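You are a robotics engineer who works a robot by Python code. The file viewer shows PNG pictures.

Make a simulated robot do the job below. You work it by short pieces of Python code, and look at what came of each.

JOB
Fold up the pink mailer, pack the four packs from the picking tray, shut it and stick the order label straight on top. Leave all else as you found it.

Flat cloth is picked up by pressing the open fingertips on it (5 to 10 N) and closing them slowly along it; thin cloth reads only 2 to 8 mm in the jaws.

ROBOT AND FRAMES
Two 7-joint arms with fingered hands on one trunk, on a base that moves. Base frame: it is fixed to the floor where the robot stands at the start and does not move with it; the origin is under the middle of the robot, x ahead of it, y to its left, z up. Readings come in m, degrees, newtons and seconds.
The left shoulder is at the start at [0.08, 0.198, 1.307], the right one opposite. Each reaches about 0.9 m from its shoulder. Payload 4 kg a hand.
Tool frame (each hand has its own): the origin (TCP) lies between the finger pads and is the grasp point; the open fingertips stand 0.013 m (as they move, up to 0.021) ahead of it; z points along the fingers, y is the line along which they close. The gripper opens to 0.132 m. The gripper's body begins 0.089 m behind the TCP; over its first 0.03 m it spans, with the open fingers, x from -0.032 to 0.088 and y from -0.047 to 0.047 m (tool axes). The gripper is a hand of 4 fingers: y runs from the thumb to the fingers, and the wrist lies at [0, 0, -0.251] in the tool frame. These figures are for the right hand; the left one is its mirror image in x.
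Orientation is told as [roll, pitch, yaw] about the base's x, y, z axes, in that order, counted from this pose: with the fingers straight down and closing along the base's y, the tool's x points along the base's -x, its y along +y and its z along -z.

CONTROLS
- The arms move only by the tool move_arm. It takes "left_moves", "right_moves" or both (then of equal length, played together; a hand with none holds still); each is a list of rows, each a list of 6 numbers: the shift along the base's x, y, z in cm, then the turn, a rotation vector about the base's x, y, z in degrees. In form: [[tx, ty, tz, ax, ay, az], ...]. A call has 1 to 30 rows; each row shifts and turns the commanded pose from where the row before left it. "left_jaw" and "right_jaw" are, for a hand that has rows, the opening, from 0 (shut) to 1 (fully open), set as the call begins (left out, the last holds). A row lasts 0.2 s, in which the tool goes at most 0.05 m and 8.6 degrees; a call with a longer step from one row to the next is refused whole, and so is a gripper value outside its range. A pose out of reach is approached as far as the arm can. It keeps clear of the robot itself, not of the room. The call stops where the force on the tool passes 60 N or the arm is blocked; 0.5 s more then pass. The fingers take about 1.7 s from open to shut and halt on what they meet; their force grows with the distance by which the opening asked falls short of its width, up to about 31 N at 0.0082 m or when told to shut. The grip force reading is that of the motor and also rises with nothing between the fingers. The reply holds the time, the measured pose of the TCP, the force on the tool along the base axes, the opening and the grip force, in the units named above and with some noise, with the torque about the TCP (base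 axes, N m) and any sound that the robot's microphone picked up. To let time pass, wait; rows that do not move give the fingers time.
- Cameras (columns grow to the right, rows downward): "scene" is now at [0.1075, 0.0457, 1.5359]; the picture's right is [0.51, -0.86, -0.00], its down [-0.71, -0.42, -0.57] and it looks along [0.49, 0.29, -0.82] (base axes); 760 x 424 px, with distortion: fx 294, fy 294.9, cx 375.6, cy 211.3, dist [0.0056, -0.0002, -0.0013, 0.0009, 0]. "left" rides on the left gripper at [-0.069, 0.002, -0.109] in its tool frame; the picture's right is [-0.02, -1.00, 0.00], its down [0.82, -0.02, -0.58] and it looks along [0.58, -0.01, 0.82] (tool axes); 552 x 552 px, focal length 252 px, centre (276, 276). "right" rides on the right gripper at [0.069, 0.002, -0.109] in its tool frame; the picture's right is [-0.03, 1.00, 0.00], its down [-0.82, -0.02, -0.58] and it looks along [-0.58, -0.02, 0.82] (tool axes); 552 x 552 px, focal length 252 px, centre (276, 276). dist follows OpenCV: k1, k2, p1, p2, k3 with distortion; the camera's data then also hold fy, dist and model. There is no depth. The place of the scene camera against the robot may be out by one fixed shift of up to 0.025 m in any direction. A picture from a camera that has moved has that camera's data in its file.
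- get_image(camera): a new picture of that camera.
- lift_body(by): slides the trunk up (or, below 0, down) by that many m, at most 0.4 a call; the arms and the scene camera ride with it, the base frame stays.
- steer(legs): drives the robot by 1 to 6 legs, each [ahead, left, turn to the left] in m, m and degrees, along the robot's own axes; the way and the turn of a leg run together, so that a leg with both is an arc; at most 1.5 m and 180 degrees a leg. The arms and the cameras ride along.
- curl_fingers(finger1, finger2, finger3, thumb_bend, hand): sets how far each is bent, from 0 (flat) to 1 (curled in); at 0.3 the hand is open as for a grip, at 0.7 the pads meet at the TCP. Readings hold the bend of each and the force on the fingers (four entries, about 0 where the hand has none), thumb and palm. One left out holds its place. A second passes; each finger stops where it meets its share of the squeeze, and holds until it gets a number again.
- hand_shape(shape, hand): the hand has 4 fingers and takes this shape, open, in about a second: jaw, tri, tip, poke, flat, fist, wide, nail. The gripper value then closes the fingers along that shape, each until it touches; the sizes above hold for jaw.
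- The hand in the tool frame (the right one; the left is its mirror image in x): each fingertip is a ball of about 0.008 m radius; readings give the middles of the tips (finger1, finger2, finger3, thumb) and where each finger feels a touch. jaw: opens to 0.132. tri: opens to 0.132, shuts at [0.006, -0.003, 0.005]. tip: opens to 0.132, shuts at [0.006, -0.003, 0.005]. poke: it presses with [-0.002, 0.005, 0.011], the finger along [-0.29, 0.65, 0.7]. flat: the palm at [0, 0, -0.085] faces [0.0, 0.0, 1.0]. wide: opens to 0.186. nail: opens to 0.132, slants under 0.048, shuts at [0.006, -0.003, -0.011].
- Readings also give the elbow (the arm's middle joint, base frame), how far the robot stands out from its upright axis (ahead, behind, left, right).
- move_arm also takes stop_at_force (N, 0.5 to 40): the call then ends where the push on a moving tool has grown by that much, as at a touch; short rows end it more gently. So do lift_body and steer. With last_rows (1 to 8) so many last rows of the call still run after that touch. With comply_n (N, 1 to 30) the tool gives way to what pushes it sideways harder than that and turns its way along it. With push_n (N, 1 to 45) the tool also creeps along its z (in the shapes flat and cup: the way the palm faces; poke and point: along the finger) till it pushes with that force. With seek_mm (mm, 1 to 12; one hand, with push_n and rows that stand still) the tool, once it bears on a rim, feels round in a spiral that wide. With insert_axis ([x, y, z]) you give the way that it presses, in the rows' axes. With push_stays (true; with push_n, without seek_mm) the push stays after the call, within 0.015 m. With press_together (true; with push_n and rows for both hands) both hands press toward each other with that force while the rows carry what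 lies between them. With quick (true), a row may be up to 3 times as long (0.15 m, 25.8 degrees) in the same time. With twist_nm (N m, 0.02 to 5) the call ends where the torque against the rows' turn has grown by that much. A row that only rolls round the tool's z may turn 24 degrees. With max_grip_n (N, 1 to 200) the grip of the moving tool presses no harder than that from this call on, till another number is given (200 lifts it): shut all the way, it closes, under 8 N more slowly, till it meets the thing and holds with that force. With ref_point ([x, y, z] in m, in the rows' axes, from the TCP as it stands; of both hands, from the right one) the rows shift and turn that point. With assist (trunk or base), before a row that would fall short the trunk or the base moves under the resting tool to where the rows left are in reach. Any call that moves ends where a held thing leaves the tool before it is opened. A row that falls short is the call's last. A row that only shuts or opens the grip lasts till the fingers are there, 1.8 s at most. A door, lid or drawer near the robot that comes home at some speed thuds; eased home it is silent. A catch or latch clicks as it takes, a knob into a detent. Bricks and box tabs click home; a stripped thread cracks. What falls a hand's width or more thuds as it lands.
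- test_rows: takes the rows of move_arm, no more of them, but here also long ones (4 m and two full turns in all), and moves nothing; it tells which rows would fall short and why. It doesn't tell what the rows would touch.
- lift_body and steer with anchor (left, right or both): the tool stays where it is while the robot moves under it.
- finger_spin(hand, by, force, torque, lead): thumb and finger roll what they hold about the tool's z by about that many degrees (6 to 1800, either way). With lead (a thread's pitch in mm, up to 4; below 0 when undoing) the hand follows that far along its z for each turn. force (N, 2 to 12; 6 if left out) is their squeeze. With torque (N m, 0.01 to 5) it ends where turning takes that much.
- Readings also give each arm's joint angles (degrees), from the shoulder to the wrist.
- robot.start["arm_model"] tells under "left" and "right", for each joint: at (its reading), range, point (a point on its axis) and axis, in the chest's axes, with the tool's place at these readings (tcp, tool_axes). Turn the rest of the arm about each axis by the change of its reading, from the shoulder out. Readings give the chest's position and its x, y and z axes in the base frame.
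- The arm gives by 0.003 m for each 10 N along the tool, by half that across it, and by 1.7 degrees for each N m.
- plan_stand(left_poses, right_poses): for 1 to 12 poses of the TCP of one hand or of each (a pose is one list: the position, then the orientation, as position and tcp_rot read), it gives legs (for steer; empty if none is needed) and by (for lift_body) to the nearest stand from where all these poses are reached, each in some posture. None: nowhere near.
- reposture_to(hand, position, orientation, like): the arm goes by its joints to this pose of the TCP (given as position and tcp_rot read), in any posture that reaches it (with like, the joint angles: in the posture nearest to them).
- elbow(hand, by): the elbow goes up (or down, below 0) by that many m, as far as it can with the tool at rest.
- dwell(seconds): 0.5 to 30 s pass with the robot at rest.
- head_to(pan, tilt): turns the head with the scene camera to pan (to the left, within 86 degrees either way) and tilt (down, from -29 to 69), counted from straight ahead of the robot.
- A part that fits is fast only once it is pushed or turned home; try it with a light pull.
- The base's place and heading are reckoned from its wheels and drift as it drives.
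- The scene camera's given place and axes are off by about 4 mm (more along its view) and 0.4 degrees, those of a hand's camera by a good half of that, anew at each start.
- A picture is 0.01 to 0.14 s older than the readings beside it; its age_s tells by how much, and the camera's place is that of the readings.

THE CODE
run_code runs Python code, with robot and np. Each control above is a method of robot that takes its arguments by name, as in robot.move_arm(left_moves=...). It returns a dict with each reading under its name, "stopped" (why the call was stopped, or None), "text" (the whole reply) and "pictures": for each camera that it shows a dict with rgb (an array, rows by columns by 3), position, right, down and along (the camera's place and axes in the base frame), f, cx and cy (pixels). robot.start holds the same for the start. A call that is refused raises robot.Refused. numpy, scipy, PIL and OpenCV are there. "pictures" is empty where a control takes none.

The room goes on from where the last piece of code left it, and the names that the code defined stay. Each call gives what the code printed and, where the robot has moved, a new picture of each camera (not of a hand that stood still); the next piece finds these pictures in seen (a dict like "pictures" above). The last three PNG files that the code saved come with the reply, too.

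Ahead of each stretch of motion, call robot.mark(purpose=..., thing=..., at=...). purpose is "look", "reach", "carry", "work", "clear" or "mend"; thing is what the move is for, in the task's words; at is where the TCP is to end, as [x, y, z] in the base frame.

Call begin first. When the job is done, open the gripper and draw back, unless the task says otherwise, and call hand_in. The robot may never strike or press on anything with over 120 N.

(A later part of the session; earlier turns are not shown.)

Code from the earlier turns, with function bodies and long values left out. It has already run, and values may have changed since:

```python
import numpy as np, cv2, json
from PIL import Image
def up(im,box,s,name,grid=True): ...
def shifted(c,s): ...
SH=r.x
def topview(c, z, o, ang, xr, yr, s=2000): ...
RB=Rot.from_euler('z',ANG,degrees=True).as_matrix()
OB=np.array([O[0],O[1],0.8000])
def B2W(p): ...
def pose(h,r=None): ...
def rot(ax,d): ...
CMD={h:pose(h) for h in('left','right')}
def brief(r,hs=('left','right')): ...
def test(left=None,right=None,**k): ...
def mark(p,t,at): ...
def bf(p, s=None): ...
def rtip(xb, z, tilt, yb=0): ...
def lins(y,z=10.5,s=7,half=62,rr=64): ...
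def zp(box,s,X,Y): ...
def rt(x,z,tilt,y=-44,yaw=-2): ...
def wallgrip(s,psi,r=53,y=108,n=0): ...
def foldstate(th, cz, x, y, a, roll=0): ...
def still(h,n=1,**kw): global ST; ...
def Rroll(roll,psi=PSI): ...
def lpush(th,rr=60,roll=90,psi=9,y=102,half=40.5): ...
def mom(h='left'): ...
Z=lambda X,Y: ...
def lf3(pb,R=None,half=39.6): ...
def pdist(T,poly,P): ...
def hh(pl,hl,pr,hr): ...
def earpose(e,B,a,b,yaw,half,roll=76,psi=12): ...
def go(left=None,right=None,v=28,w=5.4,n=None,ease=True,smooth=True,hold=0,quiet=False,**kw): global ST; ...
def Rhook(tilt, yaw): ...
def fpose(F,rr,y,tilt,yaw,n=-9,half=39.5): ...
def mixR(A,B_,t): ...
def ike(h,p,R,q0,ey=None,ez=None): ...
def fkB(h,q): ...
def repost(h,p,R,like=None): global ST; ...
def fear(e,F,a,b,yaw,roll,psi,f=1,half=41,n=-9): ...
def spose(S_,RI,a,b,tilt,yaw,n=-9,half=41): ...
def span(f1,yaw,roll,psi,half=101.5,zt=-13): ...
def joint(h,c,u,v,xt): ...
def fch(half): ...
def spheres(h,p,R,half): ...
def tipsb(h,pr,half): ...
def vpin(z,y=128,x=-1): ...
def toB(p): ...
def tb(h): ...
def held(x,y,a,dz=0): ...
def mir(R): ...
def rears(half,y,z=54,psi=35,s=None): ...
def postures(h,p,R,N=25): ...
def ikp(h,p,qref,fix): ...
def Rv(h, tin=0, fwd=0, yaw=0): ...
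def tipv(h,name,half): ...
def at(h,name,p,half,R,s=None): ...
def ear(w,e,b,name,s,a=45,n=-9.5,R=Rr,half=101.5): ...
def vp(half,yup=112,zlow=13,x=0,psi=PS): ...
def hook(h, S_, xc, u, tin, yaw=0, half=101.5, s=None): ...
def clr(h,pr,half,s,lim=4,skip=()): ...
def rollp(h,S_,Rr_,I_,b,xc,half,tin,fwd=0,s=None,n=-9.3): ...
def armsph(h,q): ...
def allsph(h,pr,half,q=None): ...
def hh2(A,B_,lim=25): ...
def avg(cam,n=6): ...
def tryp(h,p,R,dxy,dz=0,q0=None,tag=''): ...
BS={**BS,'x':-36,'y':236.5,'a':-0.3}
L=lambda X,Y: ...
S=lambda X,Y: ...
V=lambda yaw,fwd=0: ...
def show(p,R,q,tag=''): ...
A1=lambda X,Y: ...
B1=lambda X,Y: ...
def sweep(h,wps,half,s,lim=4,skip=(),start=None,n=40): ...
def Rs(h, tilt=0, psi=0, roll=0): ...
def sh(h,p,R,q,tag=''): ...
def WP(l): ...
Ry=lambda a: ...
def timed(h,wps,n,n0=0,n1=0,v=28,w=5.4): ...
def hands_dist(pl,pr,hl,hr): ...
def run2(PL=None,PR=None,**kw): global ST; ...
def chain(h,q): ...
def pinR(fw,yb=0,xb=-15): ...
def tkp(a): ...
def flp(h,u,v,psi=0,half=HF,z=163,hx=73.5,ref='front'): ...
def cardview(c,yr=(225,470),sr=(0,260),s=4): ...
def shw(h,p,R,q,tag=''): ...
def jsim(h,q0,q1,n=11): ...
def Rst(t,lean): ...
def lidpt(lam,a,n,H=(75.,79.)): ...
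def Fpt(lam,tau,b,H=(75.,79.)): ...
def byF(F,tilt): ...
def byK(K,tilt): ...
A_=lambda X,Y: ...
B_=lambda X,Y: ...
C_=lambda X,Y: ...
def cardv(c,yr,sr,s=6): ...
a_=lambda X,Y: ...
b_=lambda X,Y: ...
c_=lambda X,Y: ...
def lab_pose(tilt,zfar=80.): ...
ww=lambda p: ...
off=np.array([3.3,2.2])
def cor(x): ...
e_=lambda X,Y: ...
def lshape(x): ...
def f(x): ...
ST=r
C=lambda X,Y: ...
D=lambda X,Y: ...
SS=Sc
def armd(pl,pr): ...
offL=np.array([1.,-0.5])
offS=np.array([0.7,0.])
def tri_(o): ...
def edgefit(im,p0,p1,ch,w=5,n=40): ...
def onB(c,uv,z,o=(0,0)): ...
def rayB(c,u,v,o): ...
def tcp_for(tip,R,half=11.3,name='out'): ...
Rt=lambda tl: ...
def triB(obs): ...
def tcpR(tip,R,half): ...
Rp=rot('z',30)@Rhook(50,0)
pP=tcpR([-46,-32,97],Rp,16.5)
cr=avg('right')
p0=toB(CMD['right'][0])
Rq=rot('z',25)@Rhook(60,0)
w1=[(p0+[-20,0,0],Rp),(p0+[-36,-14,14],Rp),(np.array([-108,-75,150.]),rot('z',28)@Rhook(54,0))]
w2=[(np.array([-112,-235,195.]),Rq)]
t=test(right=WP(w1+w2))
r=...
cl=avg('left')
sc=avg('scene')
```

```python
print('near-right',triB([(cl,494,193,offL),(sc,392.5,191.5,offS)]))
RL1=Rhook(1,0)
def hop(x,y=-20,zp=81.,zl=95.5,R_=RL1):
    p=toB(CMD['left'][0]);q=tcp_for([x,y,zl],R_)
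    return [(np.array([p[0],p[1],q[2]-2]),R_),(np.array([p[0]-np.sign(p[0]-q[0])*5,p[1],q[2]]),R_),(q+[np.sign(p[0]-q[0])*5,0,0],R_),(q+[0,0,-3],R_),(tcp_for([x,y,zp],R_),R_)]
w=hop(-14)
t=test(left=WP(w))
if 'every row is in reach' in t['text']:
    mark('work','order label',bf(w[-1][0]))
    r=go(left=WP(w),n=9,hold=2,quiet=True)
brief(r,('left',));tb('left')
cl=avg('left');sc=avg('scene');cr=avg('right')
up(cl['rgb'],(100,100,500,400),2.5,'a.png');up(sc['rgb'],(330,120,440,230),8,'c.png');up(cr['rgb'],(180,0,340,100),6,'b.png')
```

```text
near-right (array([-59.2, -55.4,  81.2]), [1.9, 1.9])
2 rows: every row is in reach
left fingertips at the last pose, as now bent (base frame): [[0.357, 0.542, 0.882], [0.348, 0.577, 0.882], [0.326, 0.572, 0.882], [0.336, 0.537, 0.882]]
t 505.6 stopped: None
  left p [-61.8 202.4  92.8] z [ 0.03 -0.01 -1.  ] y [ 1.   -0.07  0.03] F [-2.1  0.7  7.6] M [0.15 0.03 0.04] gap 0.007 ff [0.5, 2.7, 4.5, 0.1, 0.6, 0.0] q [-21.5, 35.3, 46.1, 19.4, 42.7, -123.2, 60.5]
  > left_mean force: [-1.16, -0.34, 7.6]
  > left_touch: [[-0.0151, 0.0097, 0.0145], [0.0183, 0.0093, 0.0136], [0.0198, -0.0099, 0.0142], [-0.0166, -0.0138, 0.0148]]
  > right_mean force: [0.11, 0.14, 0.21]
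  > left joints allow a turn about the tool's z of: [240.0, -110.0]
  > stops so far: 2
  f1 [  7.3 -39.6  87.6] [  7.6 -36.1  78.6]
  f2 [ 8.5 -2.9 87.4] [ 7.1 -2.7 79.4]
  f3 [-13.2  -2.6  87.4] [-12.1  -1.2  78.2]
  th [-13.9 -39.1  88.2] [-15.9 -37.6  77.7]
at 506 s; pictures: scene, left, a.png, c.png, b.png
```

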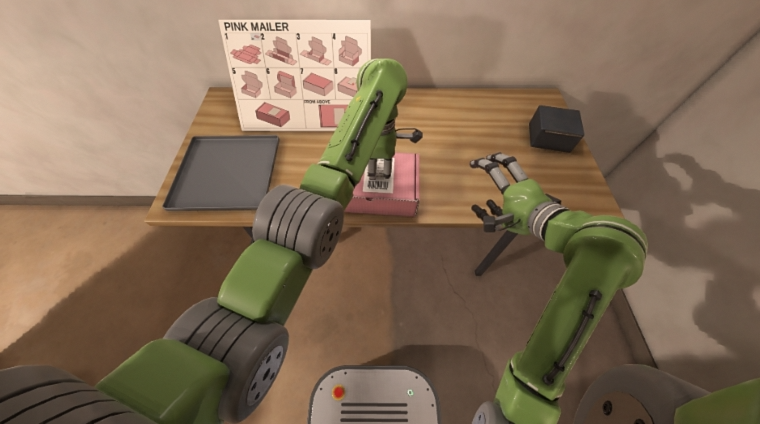

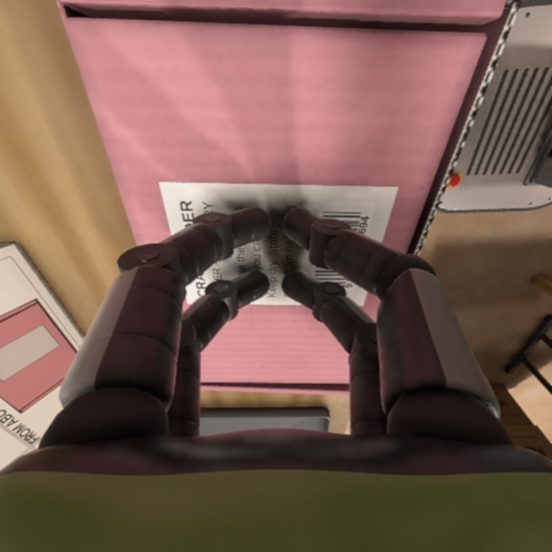

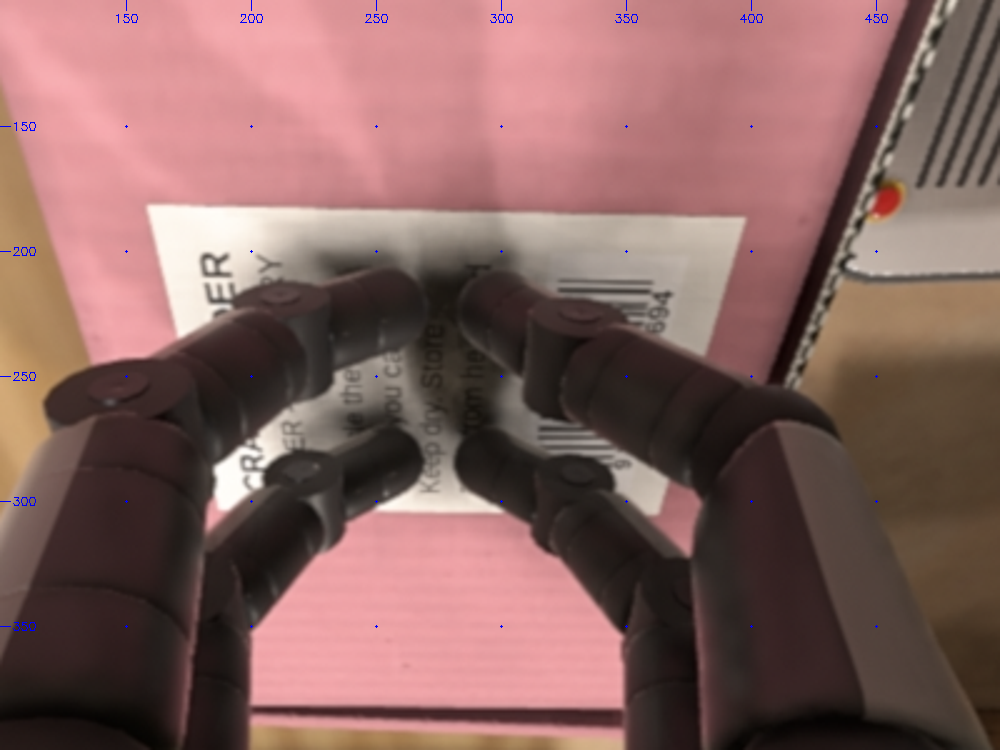

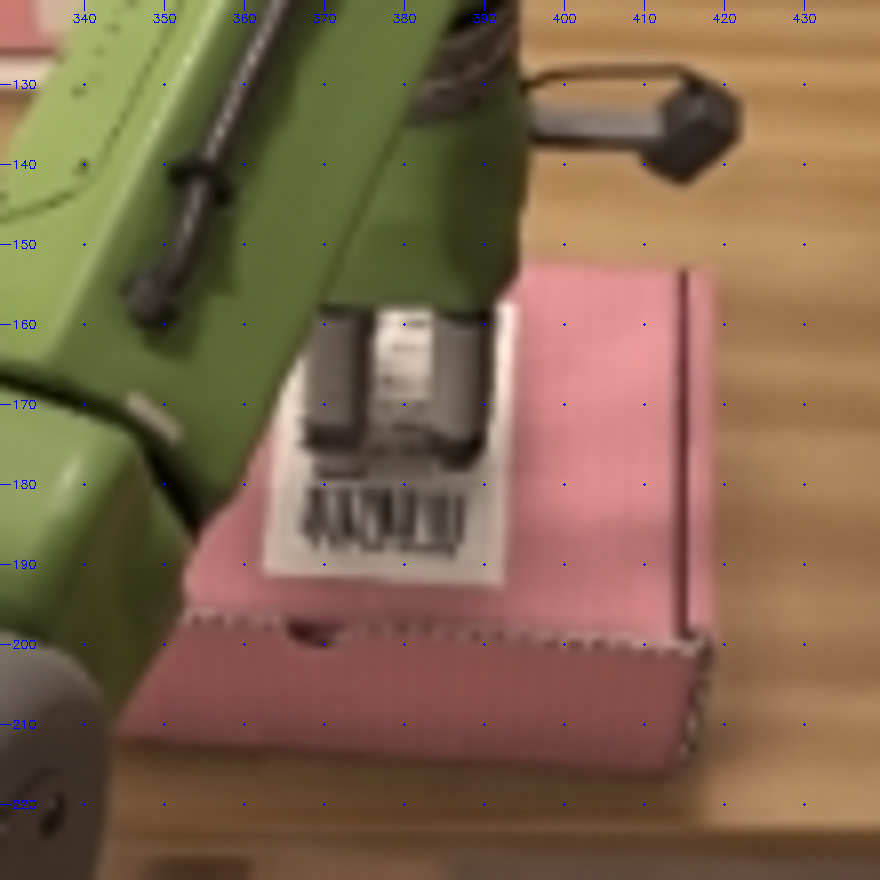

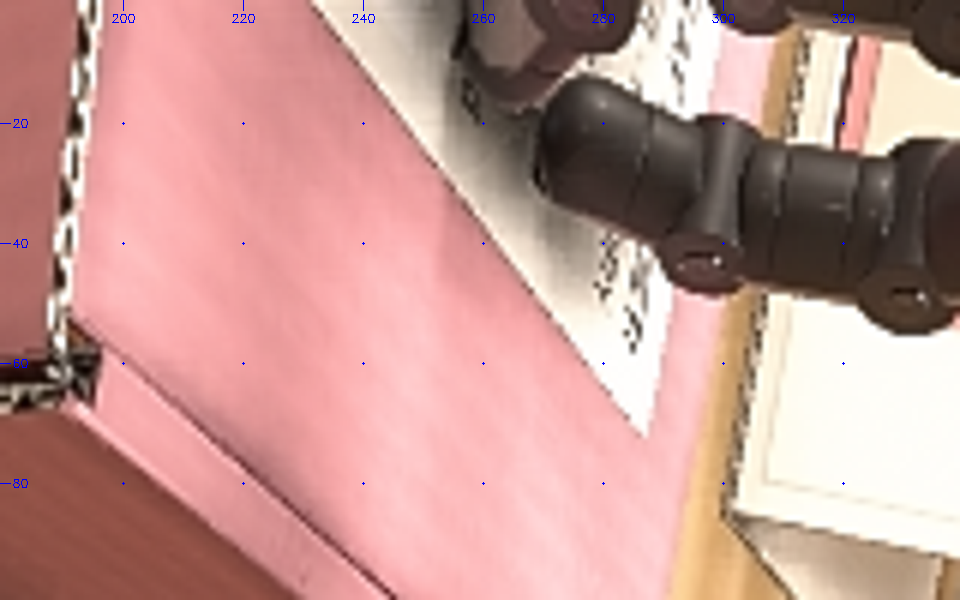

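```python
RLr=rot('x',1.0)@RL1
w0=[(tcp_for([-14,-20,79.3],RLr),RLr)]
mark('work','order label',bf(w0[-1][0]))
r=go(left=WP(w0),n=2,hold=1,quiet=True);print(r['left_finger forces'],(RB.T@np.array(r['left_wrist_force'])).round(1))
RLs=rot('x',0.7)@RL1
w=hop(-52,zp=78.5,zl=94.5,R_=RLs)
t=test(left=WP(w))
if 'every row is in reach' in t['text'] and not r['stopped']:
    mark('work','order label',bf(w[-1][0]))
    r=go(left=WP(w),n=9,hold=3,quiet=True)
brief(r,('left',));tb('left')
cl=avg('left');sc=avg('scene');cr=avg('right')
up(cl['rgb'],(30,100,430,400),2.5,'a.png');up(sc['rgb'],(330,120,440,230),8,'c.png')
```

```text
[2.0, 4.3, 1.2, 0.1, 3.4, 0.0] [-0.9  1.6 11.1]
2 rows: every row is in reach
left fingertips at the last pose, as now bent (base frame): [[0.319, 0.532, 0.88], [0.311, 0.567, 0.88], [0.29, 0.562, 0.879], [0.299, 0.527, 0.879]]
t 509.2 stopped: None
  left p [-100.1  204.7   89.2] z [ 0.02  0.   -1.  ] y [ 1.   -0.07  0.02] F [-3.4  1.   9.4] M [-0.15  0.13 -0.06] gap 0.0064 ff [0.0, 0.0, 0.0, 0.1, 10.8, 0.0] q [-22.9, 22.5, 59.4, 21.4, 45.1, -127.9, 64.5]
  > left_mean force: [-1.39, 0.29, 10.47]
  > left_touch: [-, -, -, [-0.0198, -0.0067, 0.0106]]
  > right_mean force: [0.16, 0.12, -0.06]
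  > left joints allow a turn about the tool's z of: [260.0, -110.0]
  > stops so far: 2
  f1 [-36.1 -39.7  86.5] None
  f2 [-34.6  -3.7  87. ] None
  f3 [-46.8  -3.9  86.6] None
  th [-48.5 -38.3  86.1] [-47.5 -41.   78.4]
at 509 s; pictures: scene, left, a.png, c.png
```

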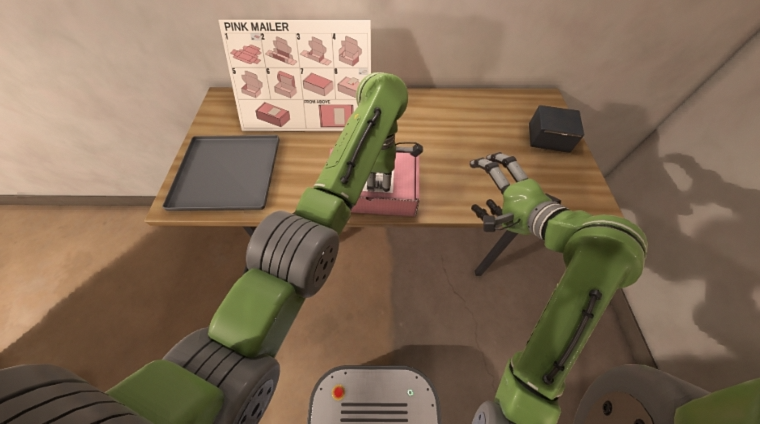

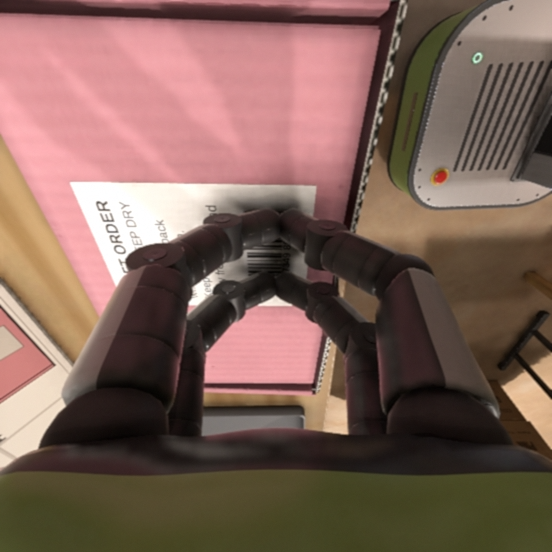

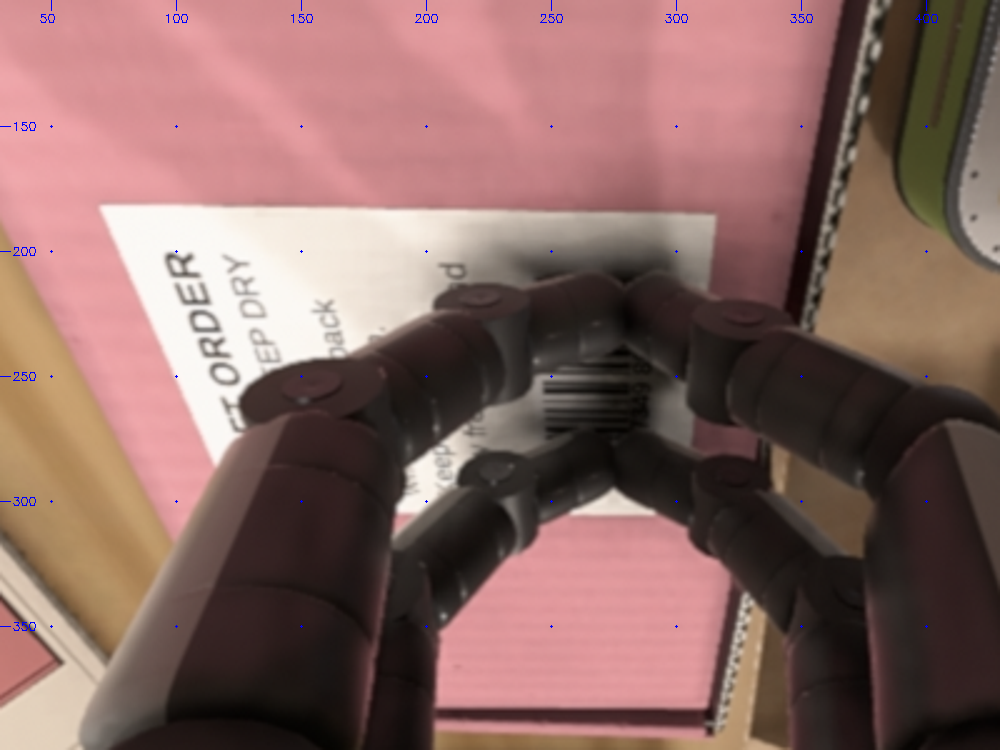

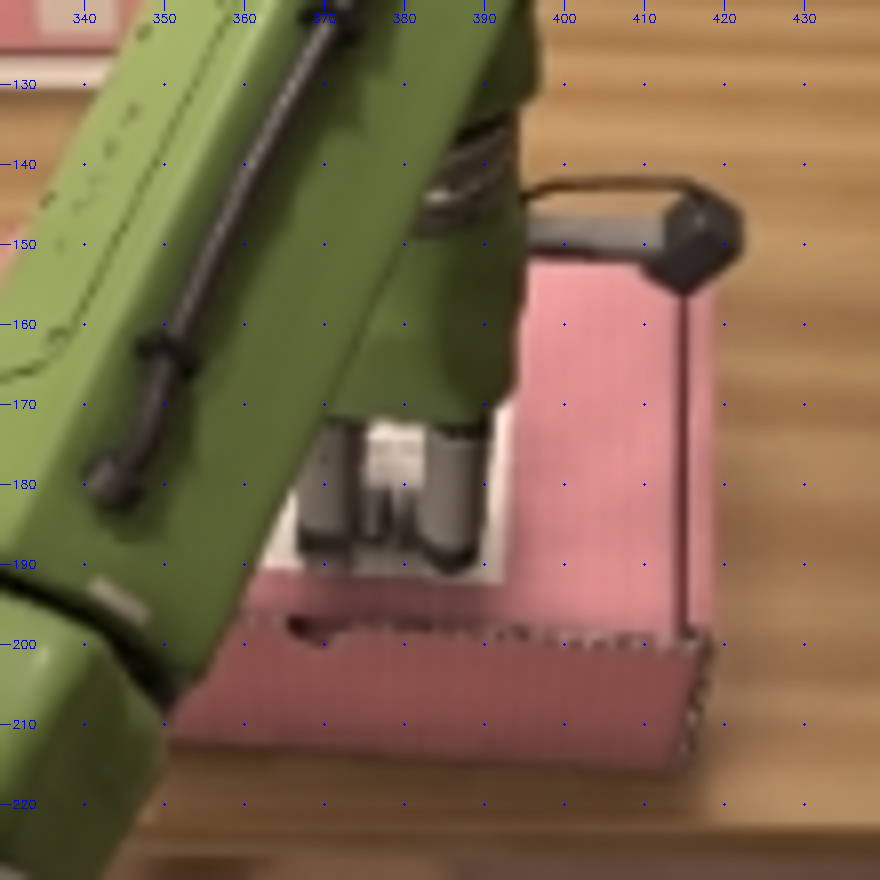

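```python
RLm=rot('x',-1.6)@RL1
w0=[(tcp_for([-52,-20,78.5],RLm),RLm)]
mark('work','order label',bf(w0[-1][0]))
r=go(left=WP(w0),n=3,hold=1,quiet=True);print(r['left_finger forces'],(RB.T@np.array(r['left_wrist_force'])).round(1));tb('left')
half=50;tz=tipv('left','out',half)[2];print('tip z',tz)
Rc1=rot('x',-1.5)@Rhook(0.5,0)
pc1=np.array([-4,-7.5,0.]);zc=87.2+tz
p=toB(CMD['left'][0])
w1=[(p+[0,0,13],RL1),(p+[5,2,19],RL1)]
w2=[(pc1+[-6,-1,zc+9],Rc1),(pc1+[0,0,zc+5],Rc1)]
w3=[(pc1+[0,0,zc-6.5],Rc1)]
t=test(left=WP(w1+w2+w3))
if 'every row is in reach' in t['text'] and not r['stopped']:
    mark('work','order label',bf(w3[-1][0]))
    r=go(left=WP(w1),n=3,quiet=True)
    r=go(left=WP(w2),n=6,left_jaw=(2*half-16)/186,quiet=True)
    print(r['left_finger_gap'],r['left_fingertips']);tb('left')
    cl=avg('left');up(cl['rgb'],(100,100,500,400),2.5,'b.png')
    if abs(r['left_finger_gap']-0.084)<0.004 and not r['stopped']:
        r=go(left=WP(w3),n=4,hold=2,quiet=True)
brief(r,('left',));tb('left')
cl=avg('left');sc=avg('scene')
up(cl['rgb'],(100,100,500,400),2.5,'a.png')
```

```text
[1.9, 3.4, 2.7, 0.0, 2.7, 0.0] [ 0.8  0.6 10.8]
  f1 [-28.3 -38.8  87.1] [-30.8 -35.3  75.8]
  f2 [-30.8  -3.7  87.2] [-32.1   1.7  77.7]
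  f3 [-50.8  -2.5  85.1] [-49.2   2.   75.9]
  th [-54.1 -39.7  84.2] [-55.9 -35.3  76.4]
tip z 5.0
2 rows: every row is in reach
left fingertips at the last pose, as now bent (base frame): [[0.353, 0.554, 0.882], [0.342, 0.589, 0.882], [0.323, 0.583, 0.881], [0.33, 0.547, 0.881]]
0.0827 [[-0.0183, 0.0497, 0.0054], [0.0179, 0.0489, 0.0056], [0.018, -0.0506, 0.0066], [-0.0183, -0.0496, 0.0052]]
  f1 [ 45.7 -25.9  95.2] None
  f2 [44.9 10.3 93.9] None
  f3 [-54.6  10.5  91.8] None
  th [-53.6 -25.7  94.4] None
t 515.5 stopped: None
  left p [-62.3 216.2  91.7] z [ 0.02 -0.03 -1.  ] y [ 1.   -0.07  0.02] F [-0.9  0.7 11.2] M [ 0.21 -0.27  0.01] gap 0.0827 ff [0.1, 8.0, 2.5, 0.0, 0.1, 0.0] q [-19.7, 33.5, 47.8, 20.2, 44.4, -124.0, 59.2]
  > left_mean force: [-1.28, -0.16, 10.48]
  > left_touch: [-, [0.0233, 0.0511, 0.0129], [0.0225, -0.0529, 0.014], -]
  > right_mean force: [0.13, -0.23, -0.02]
  > left joints allow a turn about the tool's z of: [240.0, -120.0]
  > stops so far: 2
  f1 [ 45.9 -25.1  88.1] None
  f2 [46.6 10.8 87.4] [47.4 15.6 79.4]
  f3 [-54.8  10.5  85. ] [-56.5  15.1  75.9]
  th [-53.6 -25.5  85.9] None
at 516 s; pictures: scene, left, b.png, a.png
```

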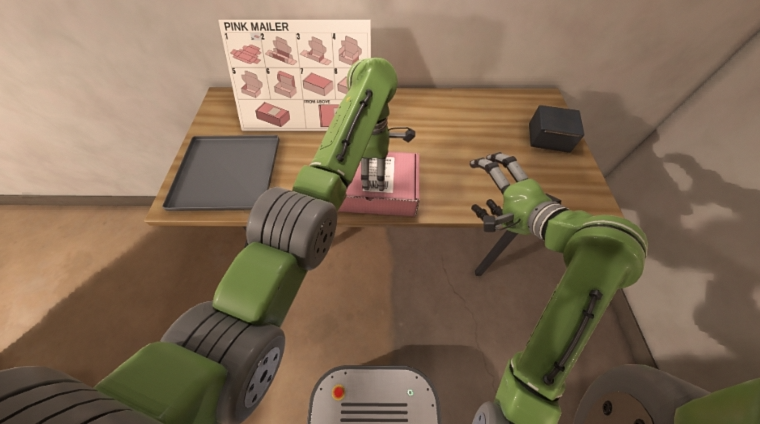

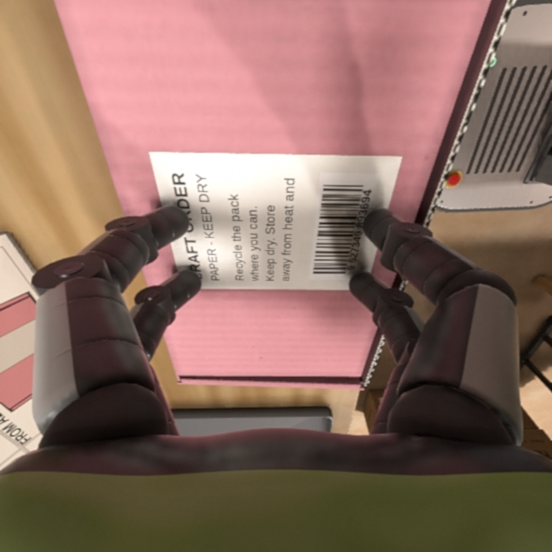

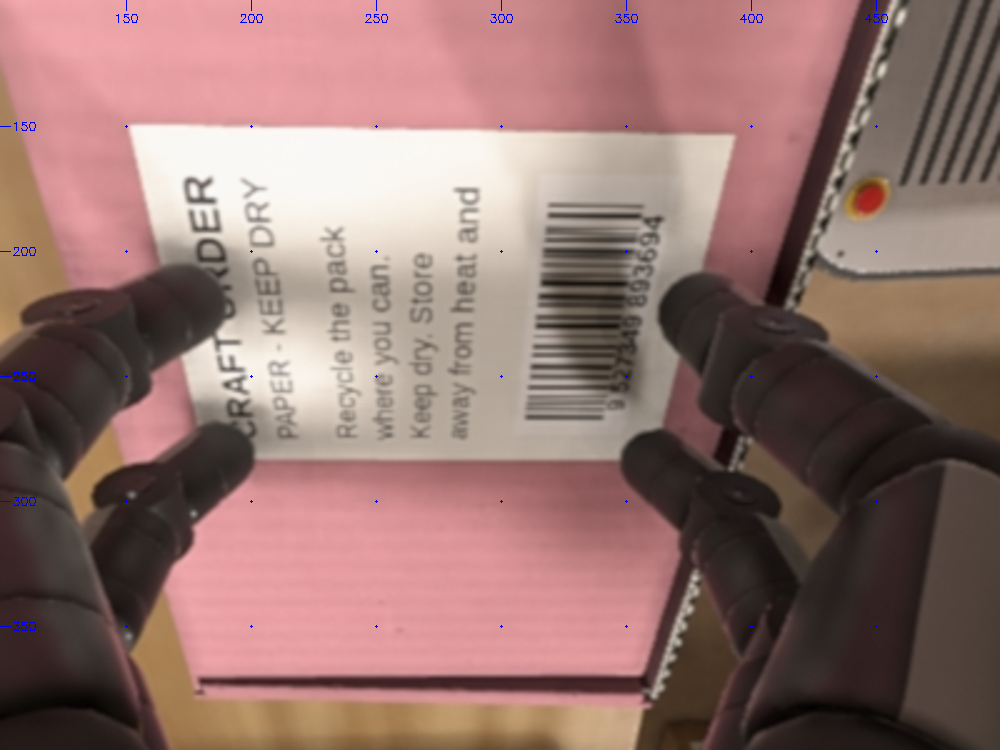

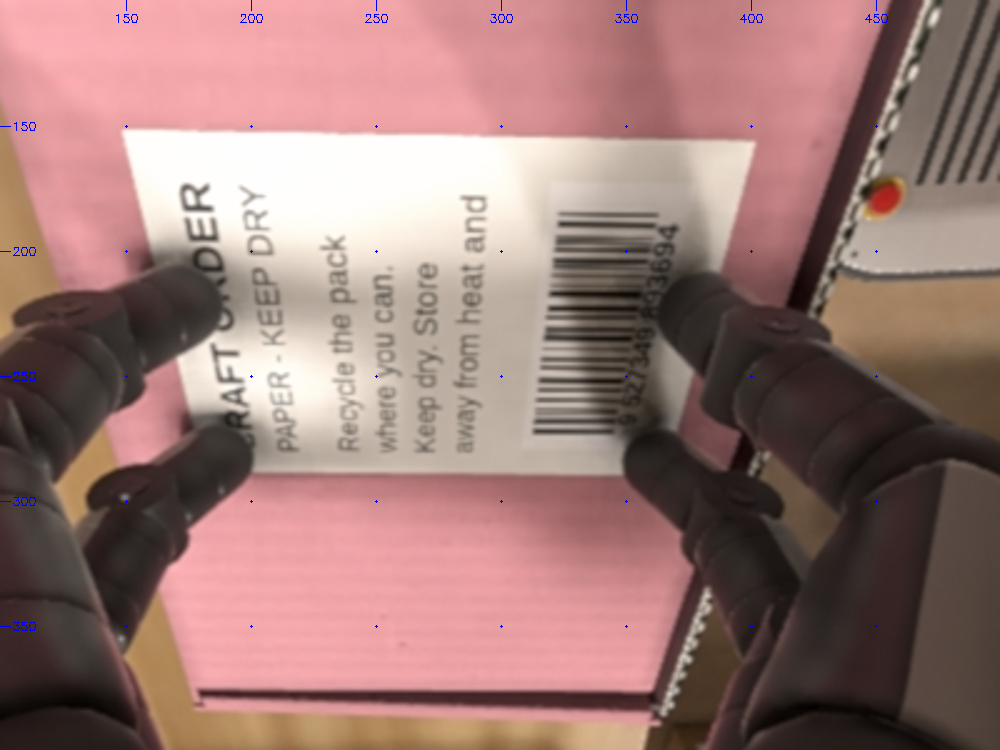

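```python
Rc2=rot('x',1.8)@Rhook(1.1,0)
pc2=np.array([-4,-31,0.])
w=[(pc1+[0,0,zc+4],Rc1),(pc1+[0,-6,zc+7],Rhook(0.8,0)),(pc2+[0,4,zc+7],Rc2),(pc2+[0,0,zc+3],Rc2),(pc2+[0,0,zc-7],Rc2)]
t=test(left=WP(w))
if 'every row is in reach' in t['text']:
    mark('work','order label',bf(w[-1][0]))
    r=go(left=WP(w),n=8,hold=3,quiet=True)
brief(r,('left',));tb('left')
cl=avg('left');sc=avg('scene')
up(cl['rgb'],(100,100,500,400),2.5,'a.png')
```

```text
2 rows: every row is in reach
left fingertips at the last pose, as now bent (base frame): [[0.396, 0.542, 0.881], [0.387, 0.576, 0.882], [0.29, 0.551, 0.88], [0.3, 0.515, 0.879]]
t 518.2 stopped: None
  left p [-62.3 192.5  91.9] z [ 0.04  0.02 -1.  ] y [ 1.   -0.07  0.03] F [-1.5  1.1 10.4] M [-0.17 -0.29  0.02] gap 0.0836 ff [8.5, 0.0, 2.5, 0.0, 0.1, 0.0] q [-23.3, 37.1, 44.3, 18.7, 40.3, -122.3, 61.3]
  > left_mean force: [-1.47, 0.83, 10.99]
  > left_touch: [[-0.0233, 0.0526, 0.0128], -, [0.014, -0.0534, 0.0153], -]
  > right_mean force: [0.09, 0.0, 0.42]
  > left joints allow a turn about the tool's z of: [240.0, -110.0]
  > stops so far: 2
  f1 [ 47.6 -48.4  88. ] [ 50.6 -53.8  80.4]
  f2 [ 48.2 -12.4  89.1] None
  f3 [-53.9 -13.2  85.7] [-55.3 -16.4  75.1]
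  th [-51.8 -48.9  84.6] None
at 518 s; pictures: scene, left, a.png
```

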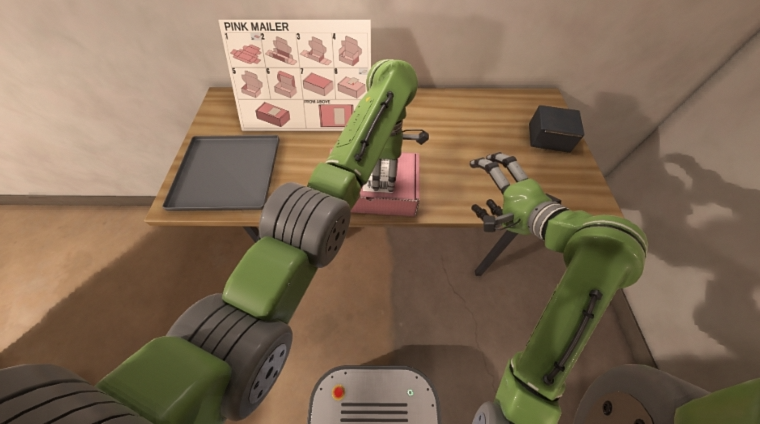

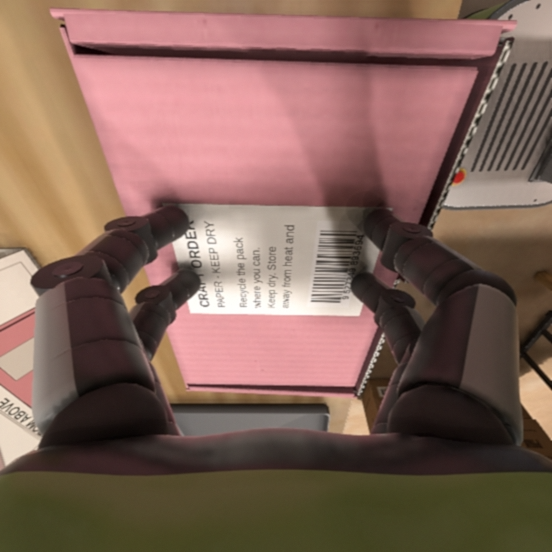

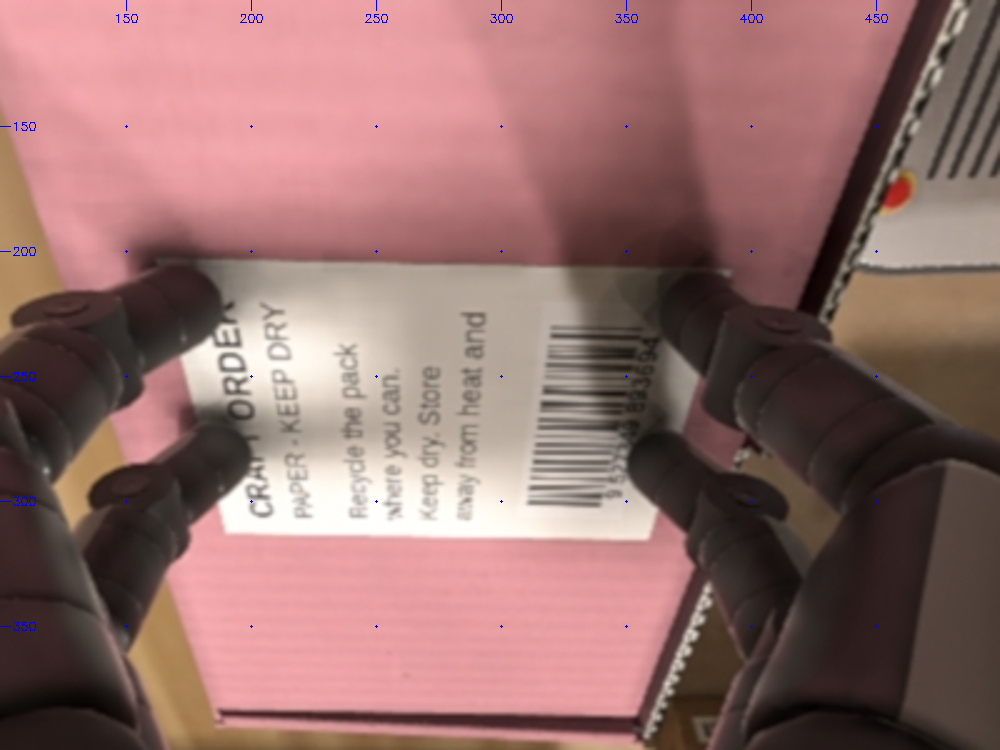

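```python
Rc3=rot('x',4.2)@Rhook(2.6,0)
w=[(pc2+[0,0,zc-6],Rc3)]
mark('work','order label',bf(w[-1][0]))
r=go(left=WP(w),n=3,hold=1,quiet=True);print(r['left_finger forces'],(RB.T@np.array(r['left_wrist_force'])).round(1));tb('left')
RLu=Rhook(14,0)
w1=[(pc2+[0,0,zc+14],Rhook(2,0)),(np.array([-25,-5,190.]),Rhook(8,0))]
w2=[(np.array([-70,110,230.]),Rhook(20,-5)),(np.array([-100,250,230.]),Rhook(30,-10))]
t=test(left=WP(w1+w2))
if 'every row is in reach' in t['text']:
    mark('clear','pink mailer',bf(w2[-1][0]))
    r=go(left=WP(w1),n=6,quiet=True)
brief(r,('left',))
cl=avg('left');sc=avg('scene')
up(cl['rgb'],(120,0,440,320),3,'a.png')
```

```text
[3.8, 0.1, 0.1, 0.1, 8.1, 0.0] [-0.6 -0.1 11.5]
  f1 [ 47.1 -50.3  86.6] [ 49.6 -54.6  78. ]
  f2 [ 47.4 -13.8  89.9] None
  f3 [-52.3 -14.8  85.2] None
  th [-53.5 -50.   82.9] [-57.4 -54.3  74.5]
13 rows: every row is in reach
left fingertips at the last pose, as now bent (base frame): [[0.225, 0.778, 1.05], [0.221, 0.814, 1.051], [0.135, 0.807, 1.001], [0.138, 0.771, 1.001]]
t 520.8 stopped: None
  left p [-81.8 220.7 190. ] z [ 0.14 -0.02 -0.99] y [ 0.99 -0.07  0.14] F [0.4 0.4 0.5] M [ 0.01  0.01 -0.02] gap 0.0841 ff [0.0, 0.0, 0.0, 0.0, 0.0, 0.0] q [-21.6, 22.9, 70.1, 23.3, 50.6, -138.6, 69.6]
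  > left joints allow a turn about the tool's z of: [260.0, -110.0]
  > stops so far: 2
at 521 s; pictures: scene, left, a.png
```

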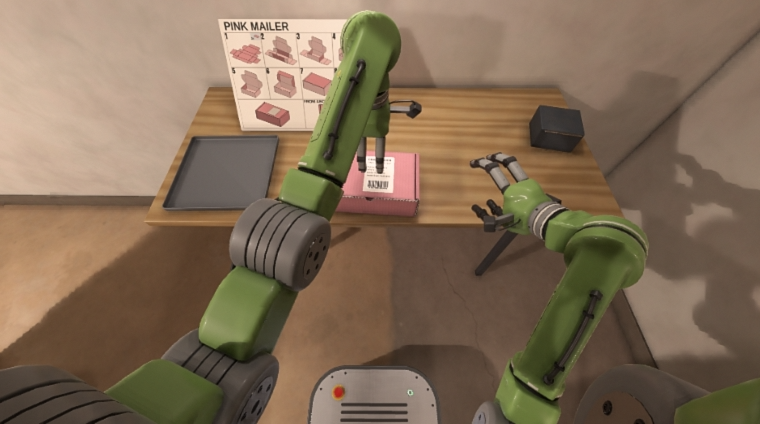

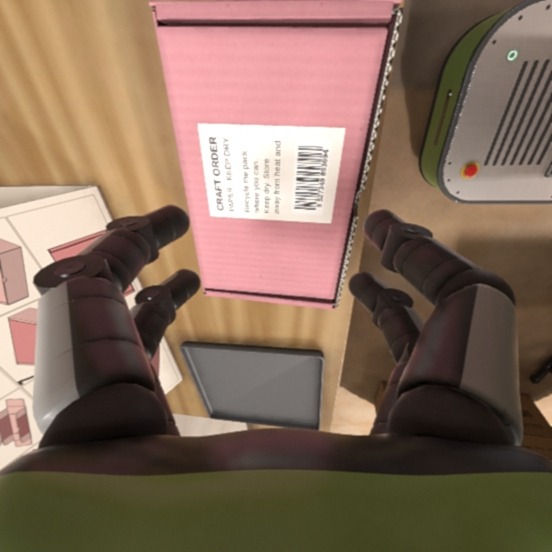

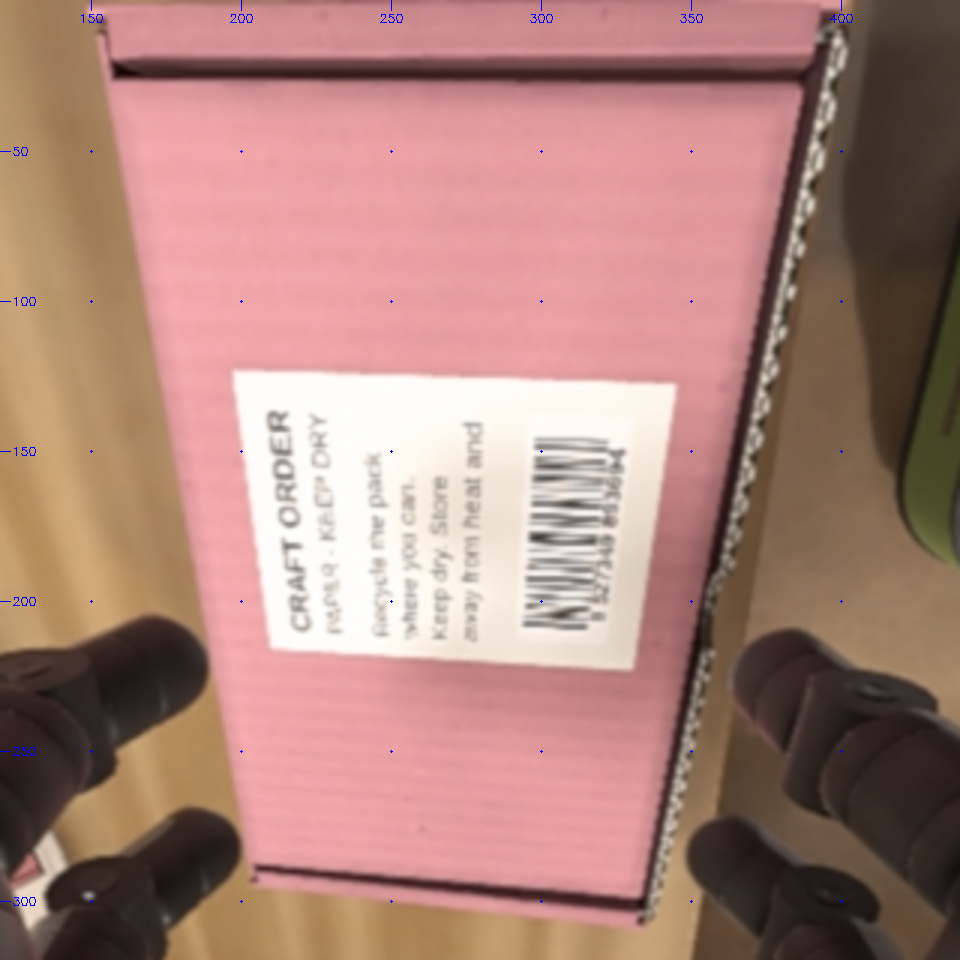

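```python
clTop=cl
r=go(left=WP(w2),n=9,quiet=True)
brief(r)
C=onB(clTop,[(197.3,122.8),(345,127.3),(331,222.8),(209.5,215.7)],79,offL);print('label',C.round(1).tolist(),'centre',C.mean(0).round(1))
L=onB(clTop,[(157.5,25.5),(387,28),(334,299.5),(205,287.5)],79,offL);print('lid',L.round(1).tolist(),'centre',L.mean(0).round(1))
for nm,a,b,ch in(('label right',(201,123),(341,127.2),(0,1,0)),('label left',(213,216),(327,222.5),(0,1,0)),('lid right',(162,25.5),(382,28),(0,1,0))):
    P=onB(clTop,edgefit(clTop['rgb'],a,b,ch,2.5),79,offL);print(nm,np.degrees(np.arctan(np.polyfit(P[:,0],P[:,1],1)[0])).round(2))
sc=avg('scene');cr=avg('right')
up(sc['rgb'],(290,80,450,240),6,'a.png')
up(sc['rgb'],(130,0,650,260),2.2,'b.png',False)
up(cr['rgb'],(90,0,340,160),4.5,'c.png')
```

```text
t 523.6 stopped: None
  left p [-139.2  479.3  230.1] z [ 0.49 -0.12 -0.87] y [ 0.84 -0.21  0.5 ] F [-1.1  0.6  0.2] M [ 0.04 -0.    0.  ] gap 0.0841 ff [0.0, 0.1, 0.0, 0.1, 0.1, 0.0] q [15.4, -22.7, 91.9, 63.4, 64.0, -133.1, 27.2]
  right p [-187.3   -5.5  196.8] z [ 0.81  0.31 -0.5 ] y [0.47 0.19 0.87] F [-0.5  0.3 -0.4] M [-0.01  0.03 -0.01] gap 0.0813 ff [0.1, 0.1, 0.0, 0.0, 0.0, 0.1] q [26.0, -30.0, 41.8, 120.0, 70.8, -101.1, -2.5]
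  > left joints allow a turn about the tool's z of: [220.0, -140.0]
  > stops so far: 2
label [[57.3, -57.3, 79.0], [-56.6, -58.1, 79.0], [-57.1, 16.9, 79.0], [57.8, 19.2, 79.0]] centre [  0.4 -19.8  79. ]
lid [[76.0, -112.4, 79.0], [-72.5, -111.0, 79.0], [-73.2, 105.7, 79.0], [75.5, 108.7, 79.0]] centre [ 1.4 -2.3 79. ]
label right 0.38
label left 1.07
lid right -0.36
at 524 s; pictures: scene, left, a.png, b.png, c.png
```

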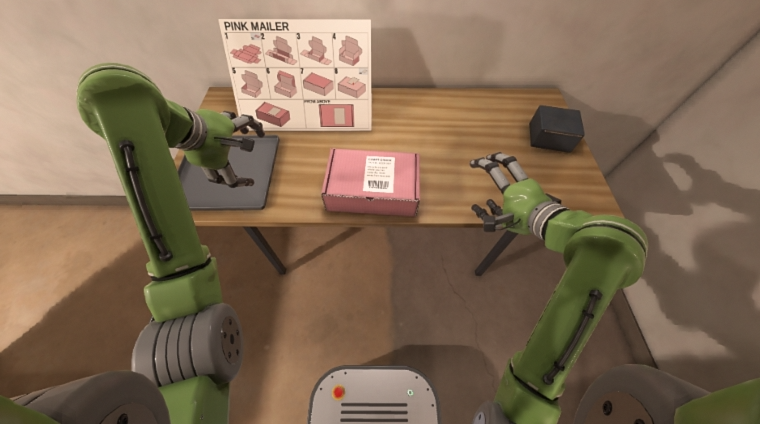

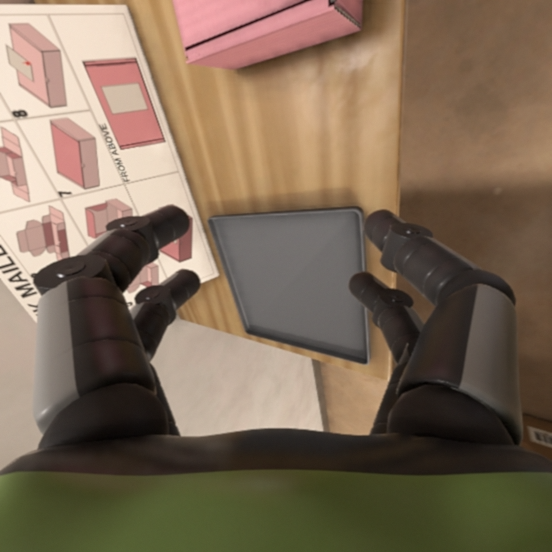

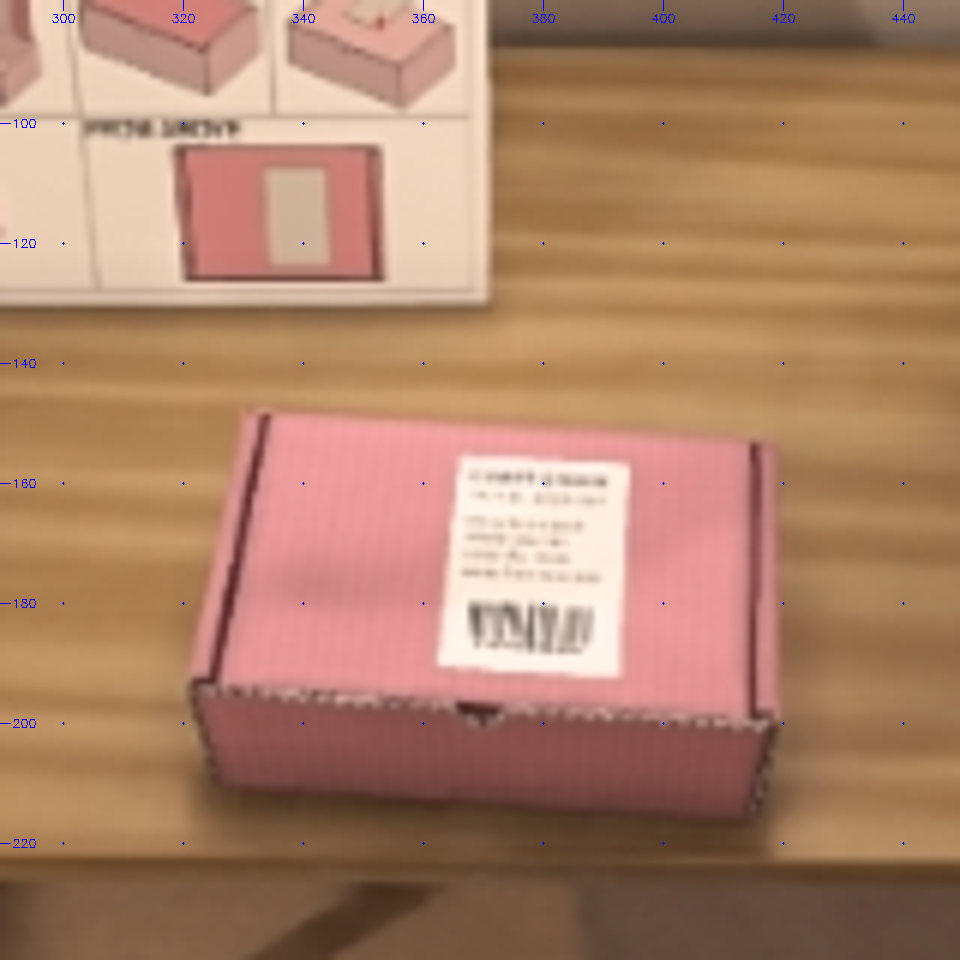

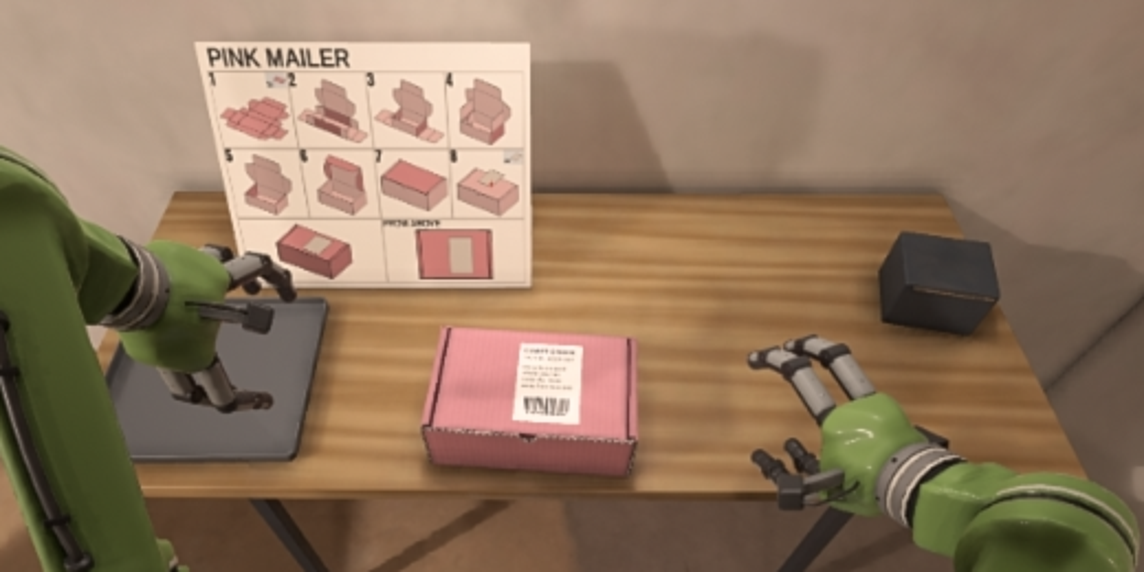

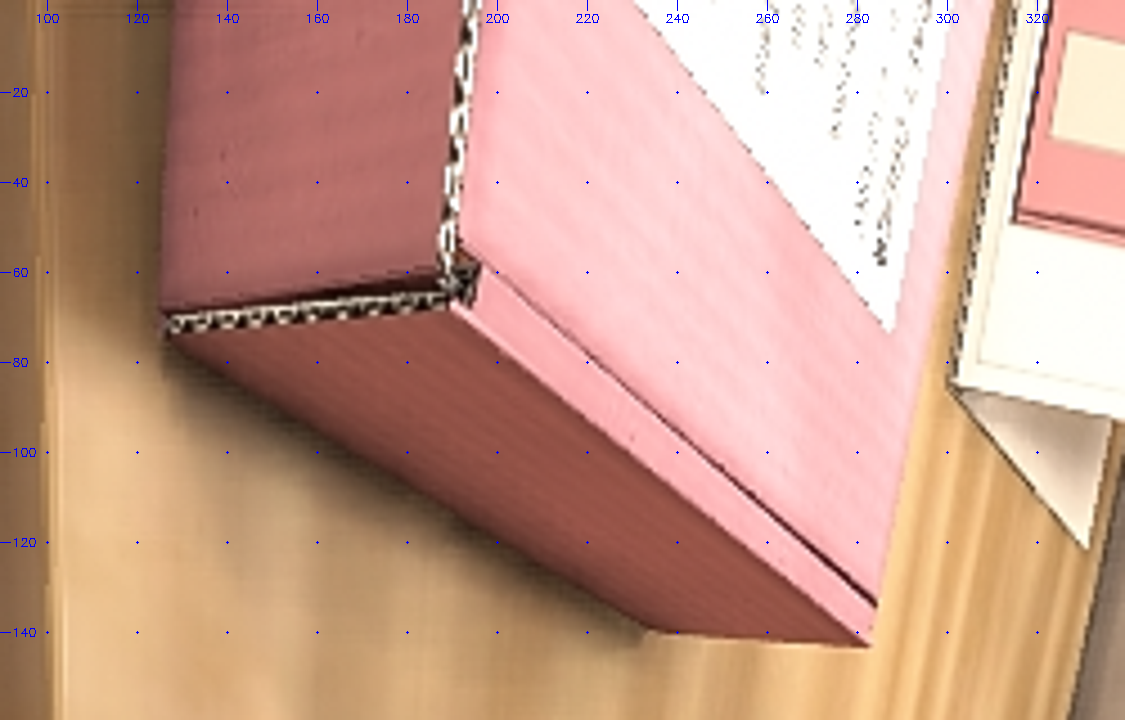

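```python
a0=avg('right')['rgb'].astype(float)
r=robot.dwell(seconds=5);print(r['stopped'],[l for l in r['text'].split('\n') if 'sound' in l.lower() or 'hear' in l.lower()])
a1=avg('right')['rgb'].astype(float);print('change in box region',np.abs(a1-a0)[0:150,120:300].mean().round(2))
sc=avg('scene');s0=shifted(robot.start['pictures']['scene'],SH)
zt=B2W([0,0,0])[2]
A=topview(s0,zt,OB,19.1,(-0.2,0.5),(-0.5,0.85),700);B=topview(sc,zt,OB,19.1,(-0.2,0.5),(-0.5,0.85),700)
Image.fromarray(np.vstack([A,B])).save('a.png')
```

```text
None []
change in box region 3.34
at 529 s; pictures: scene, a.png
```

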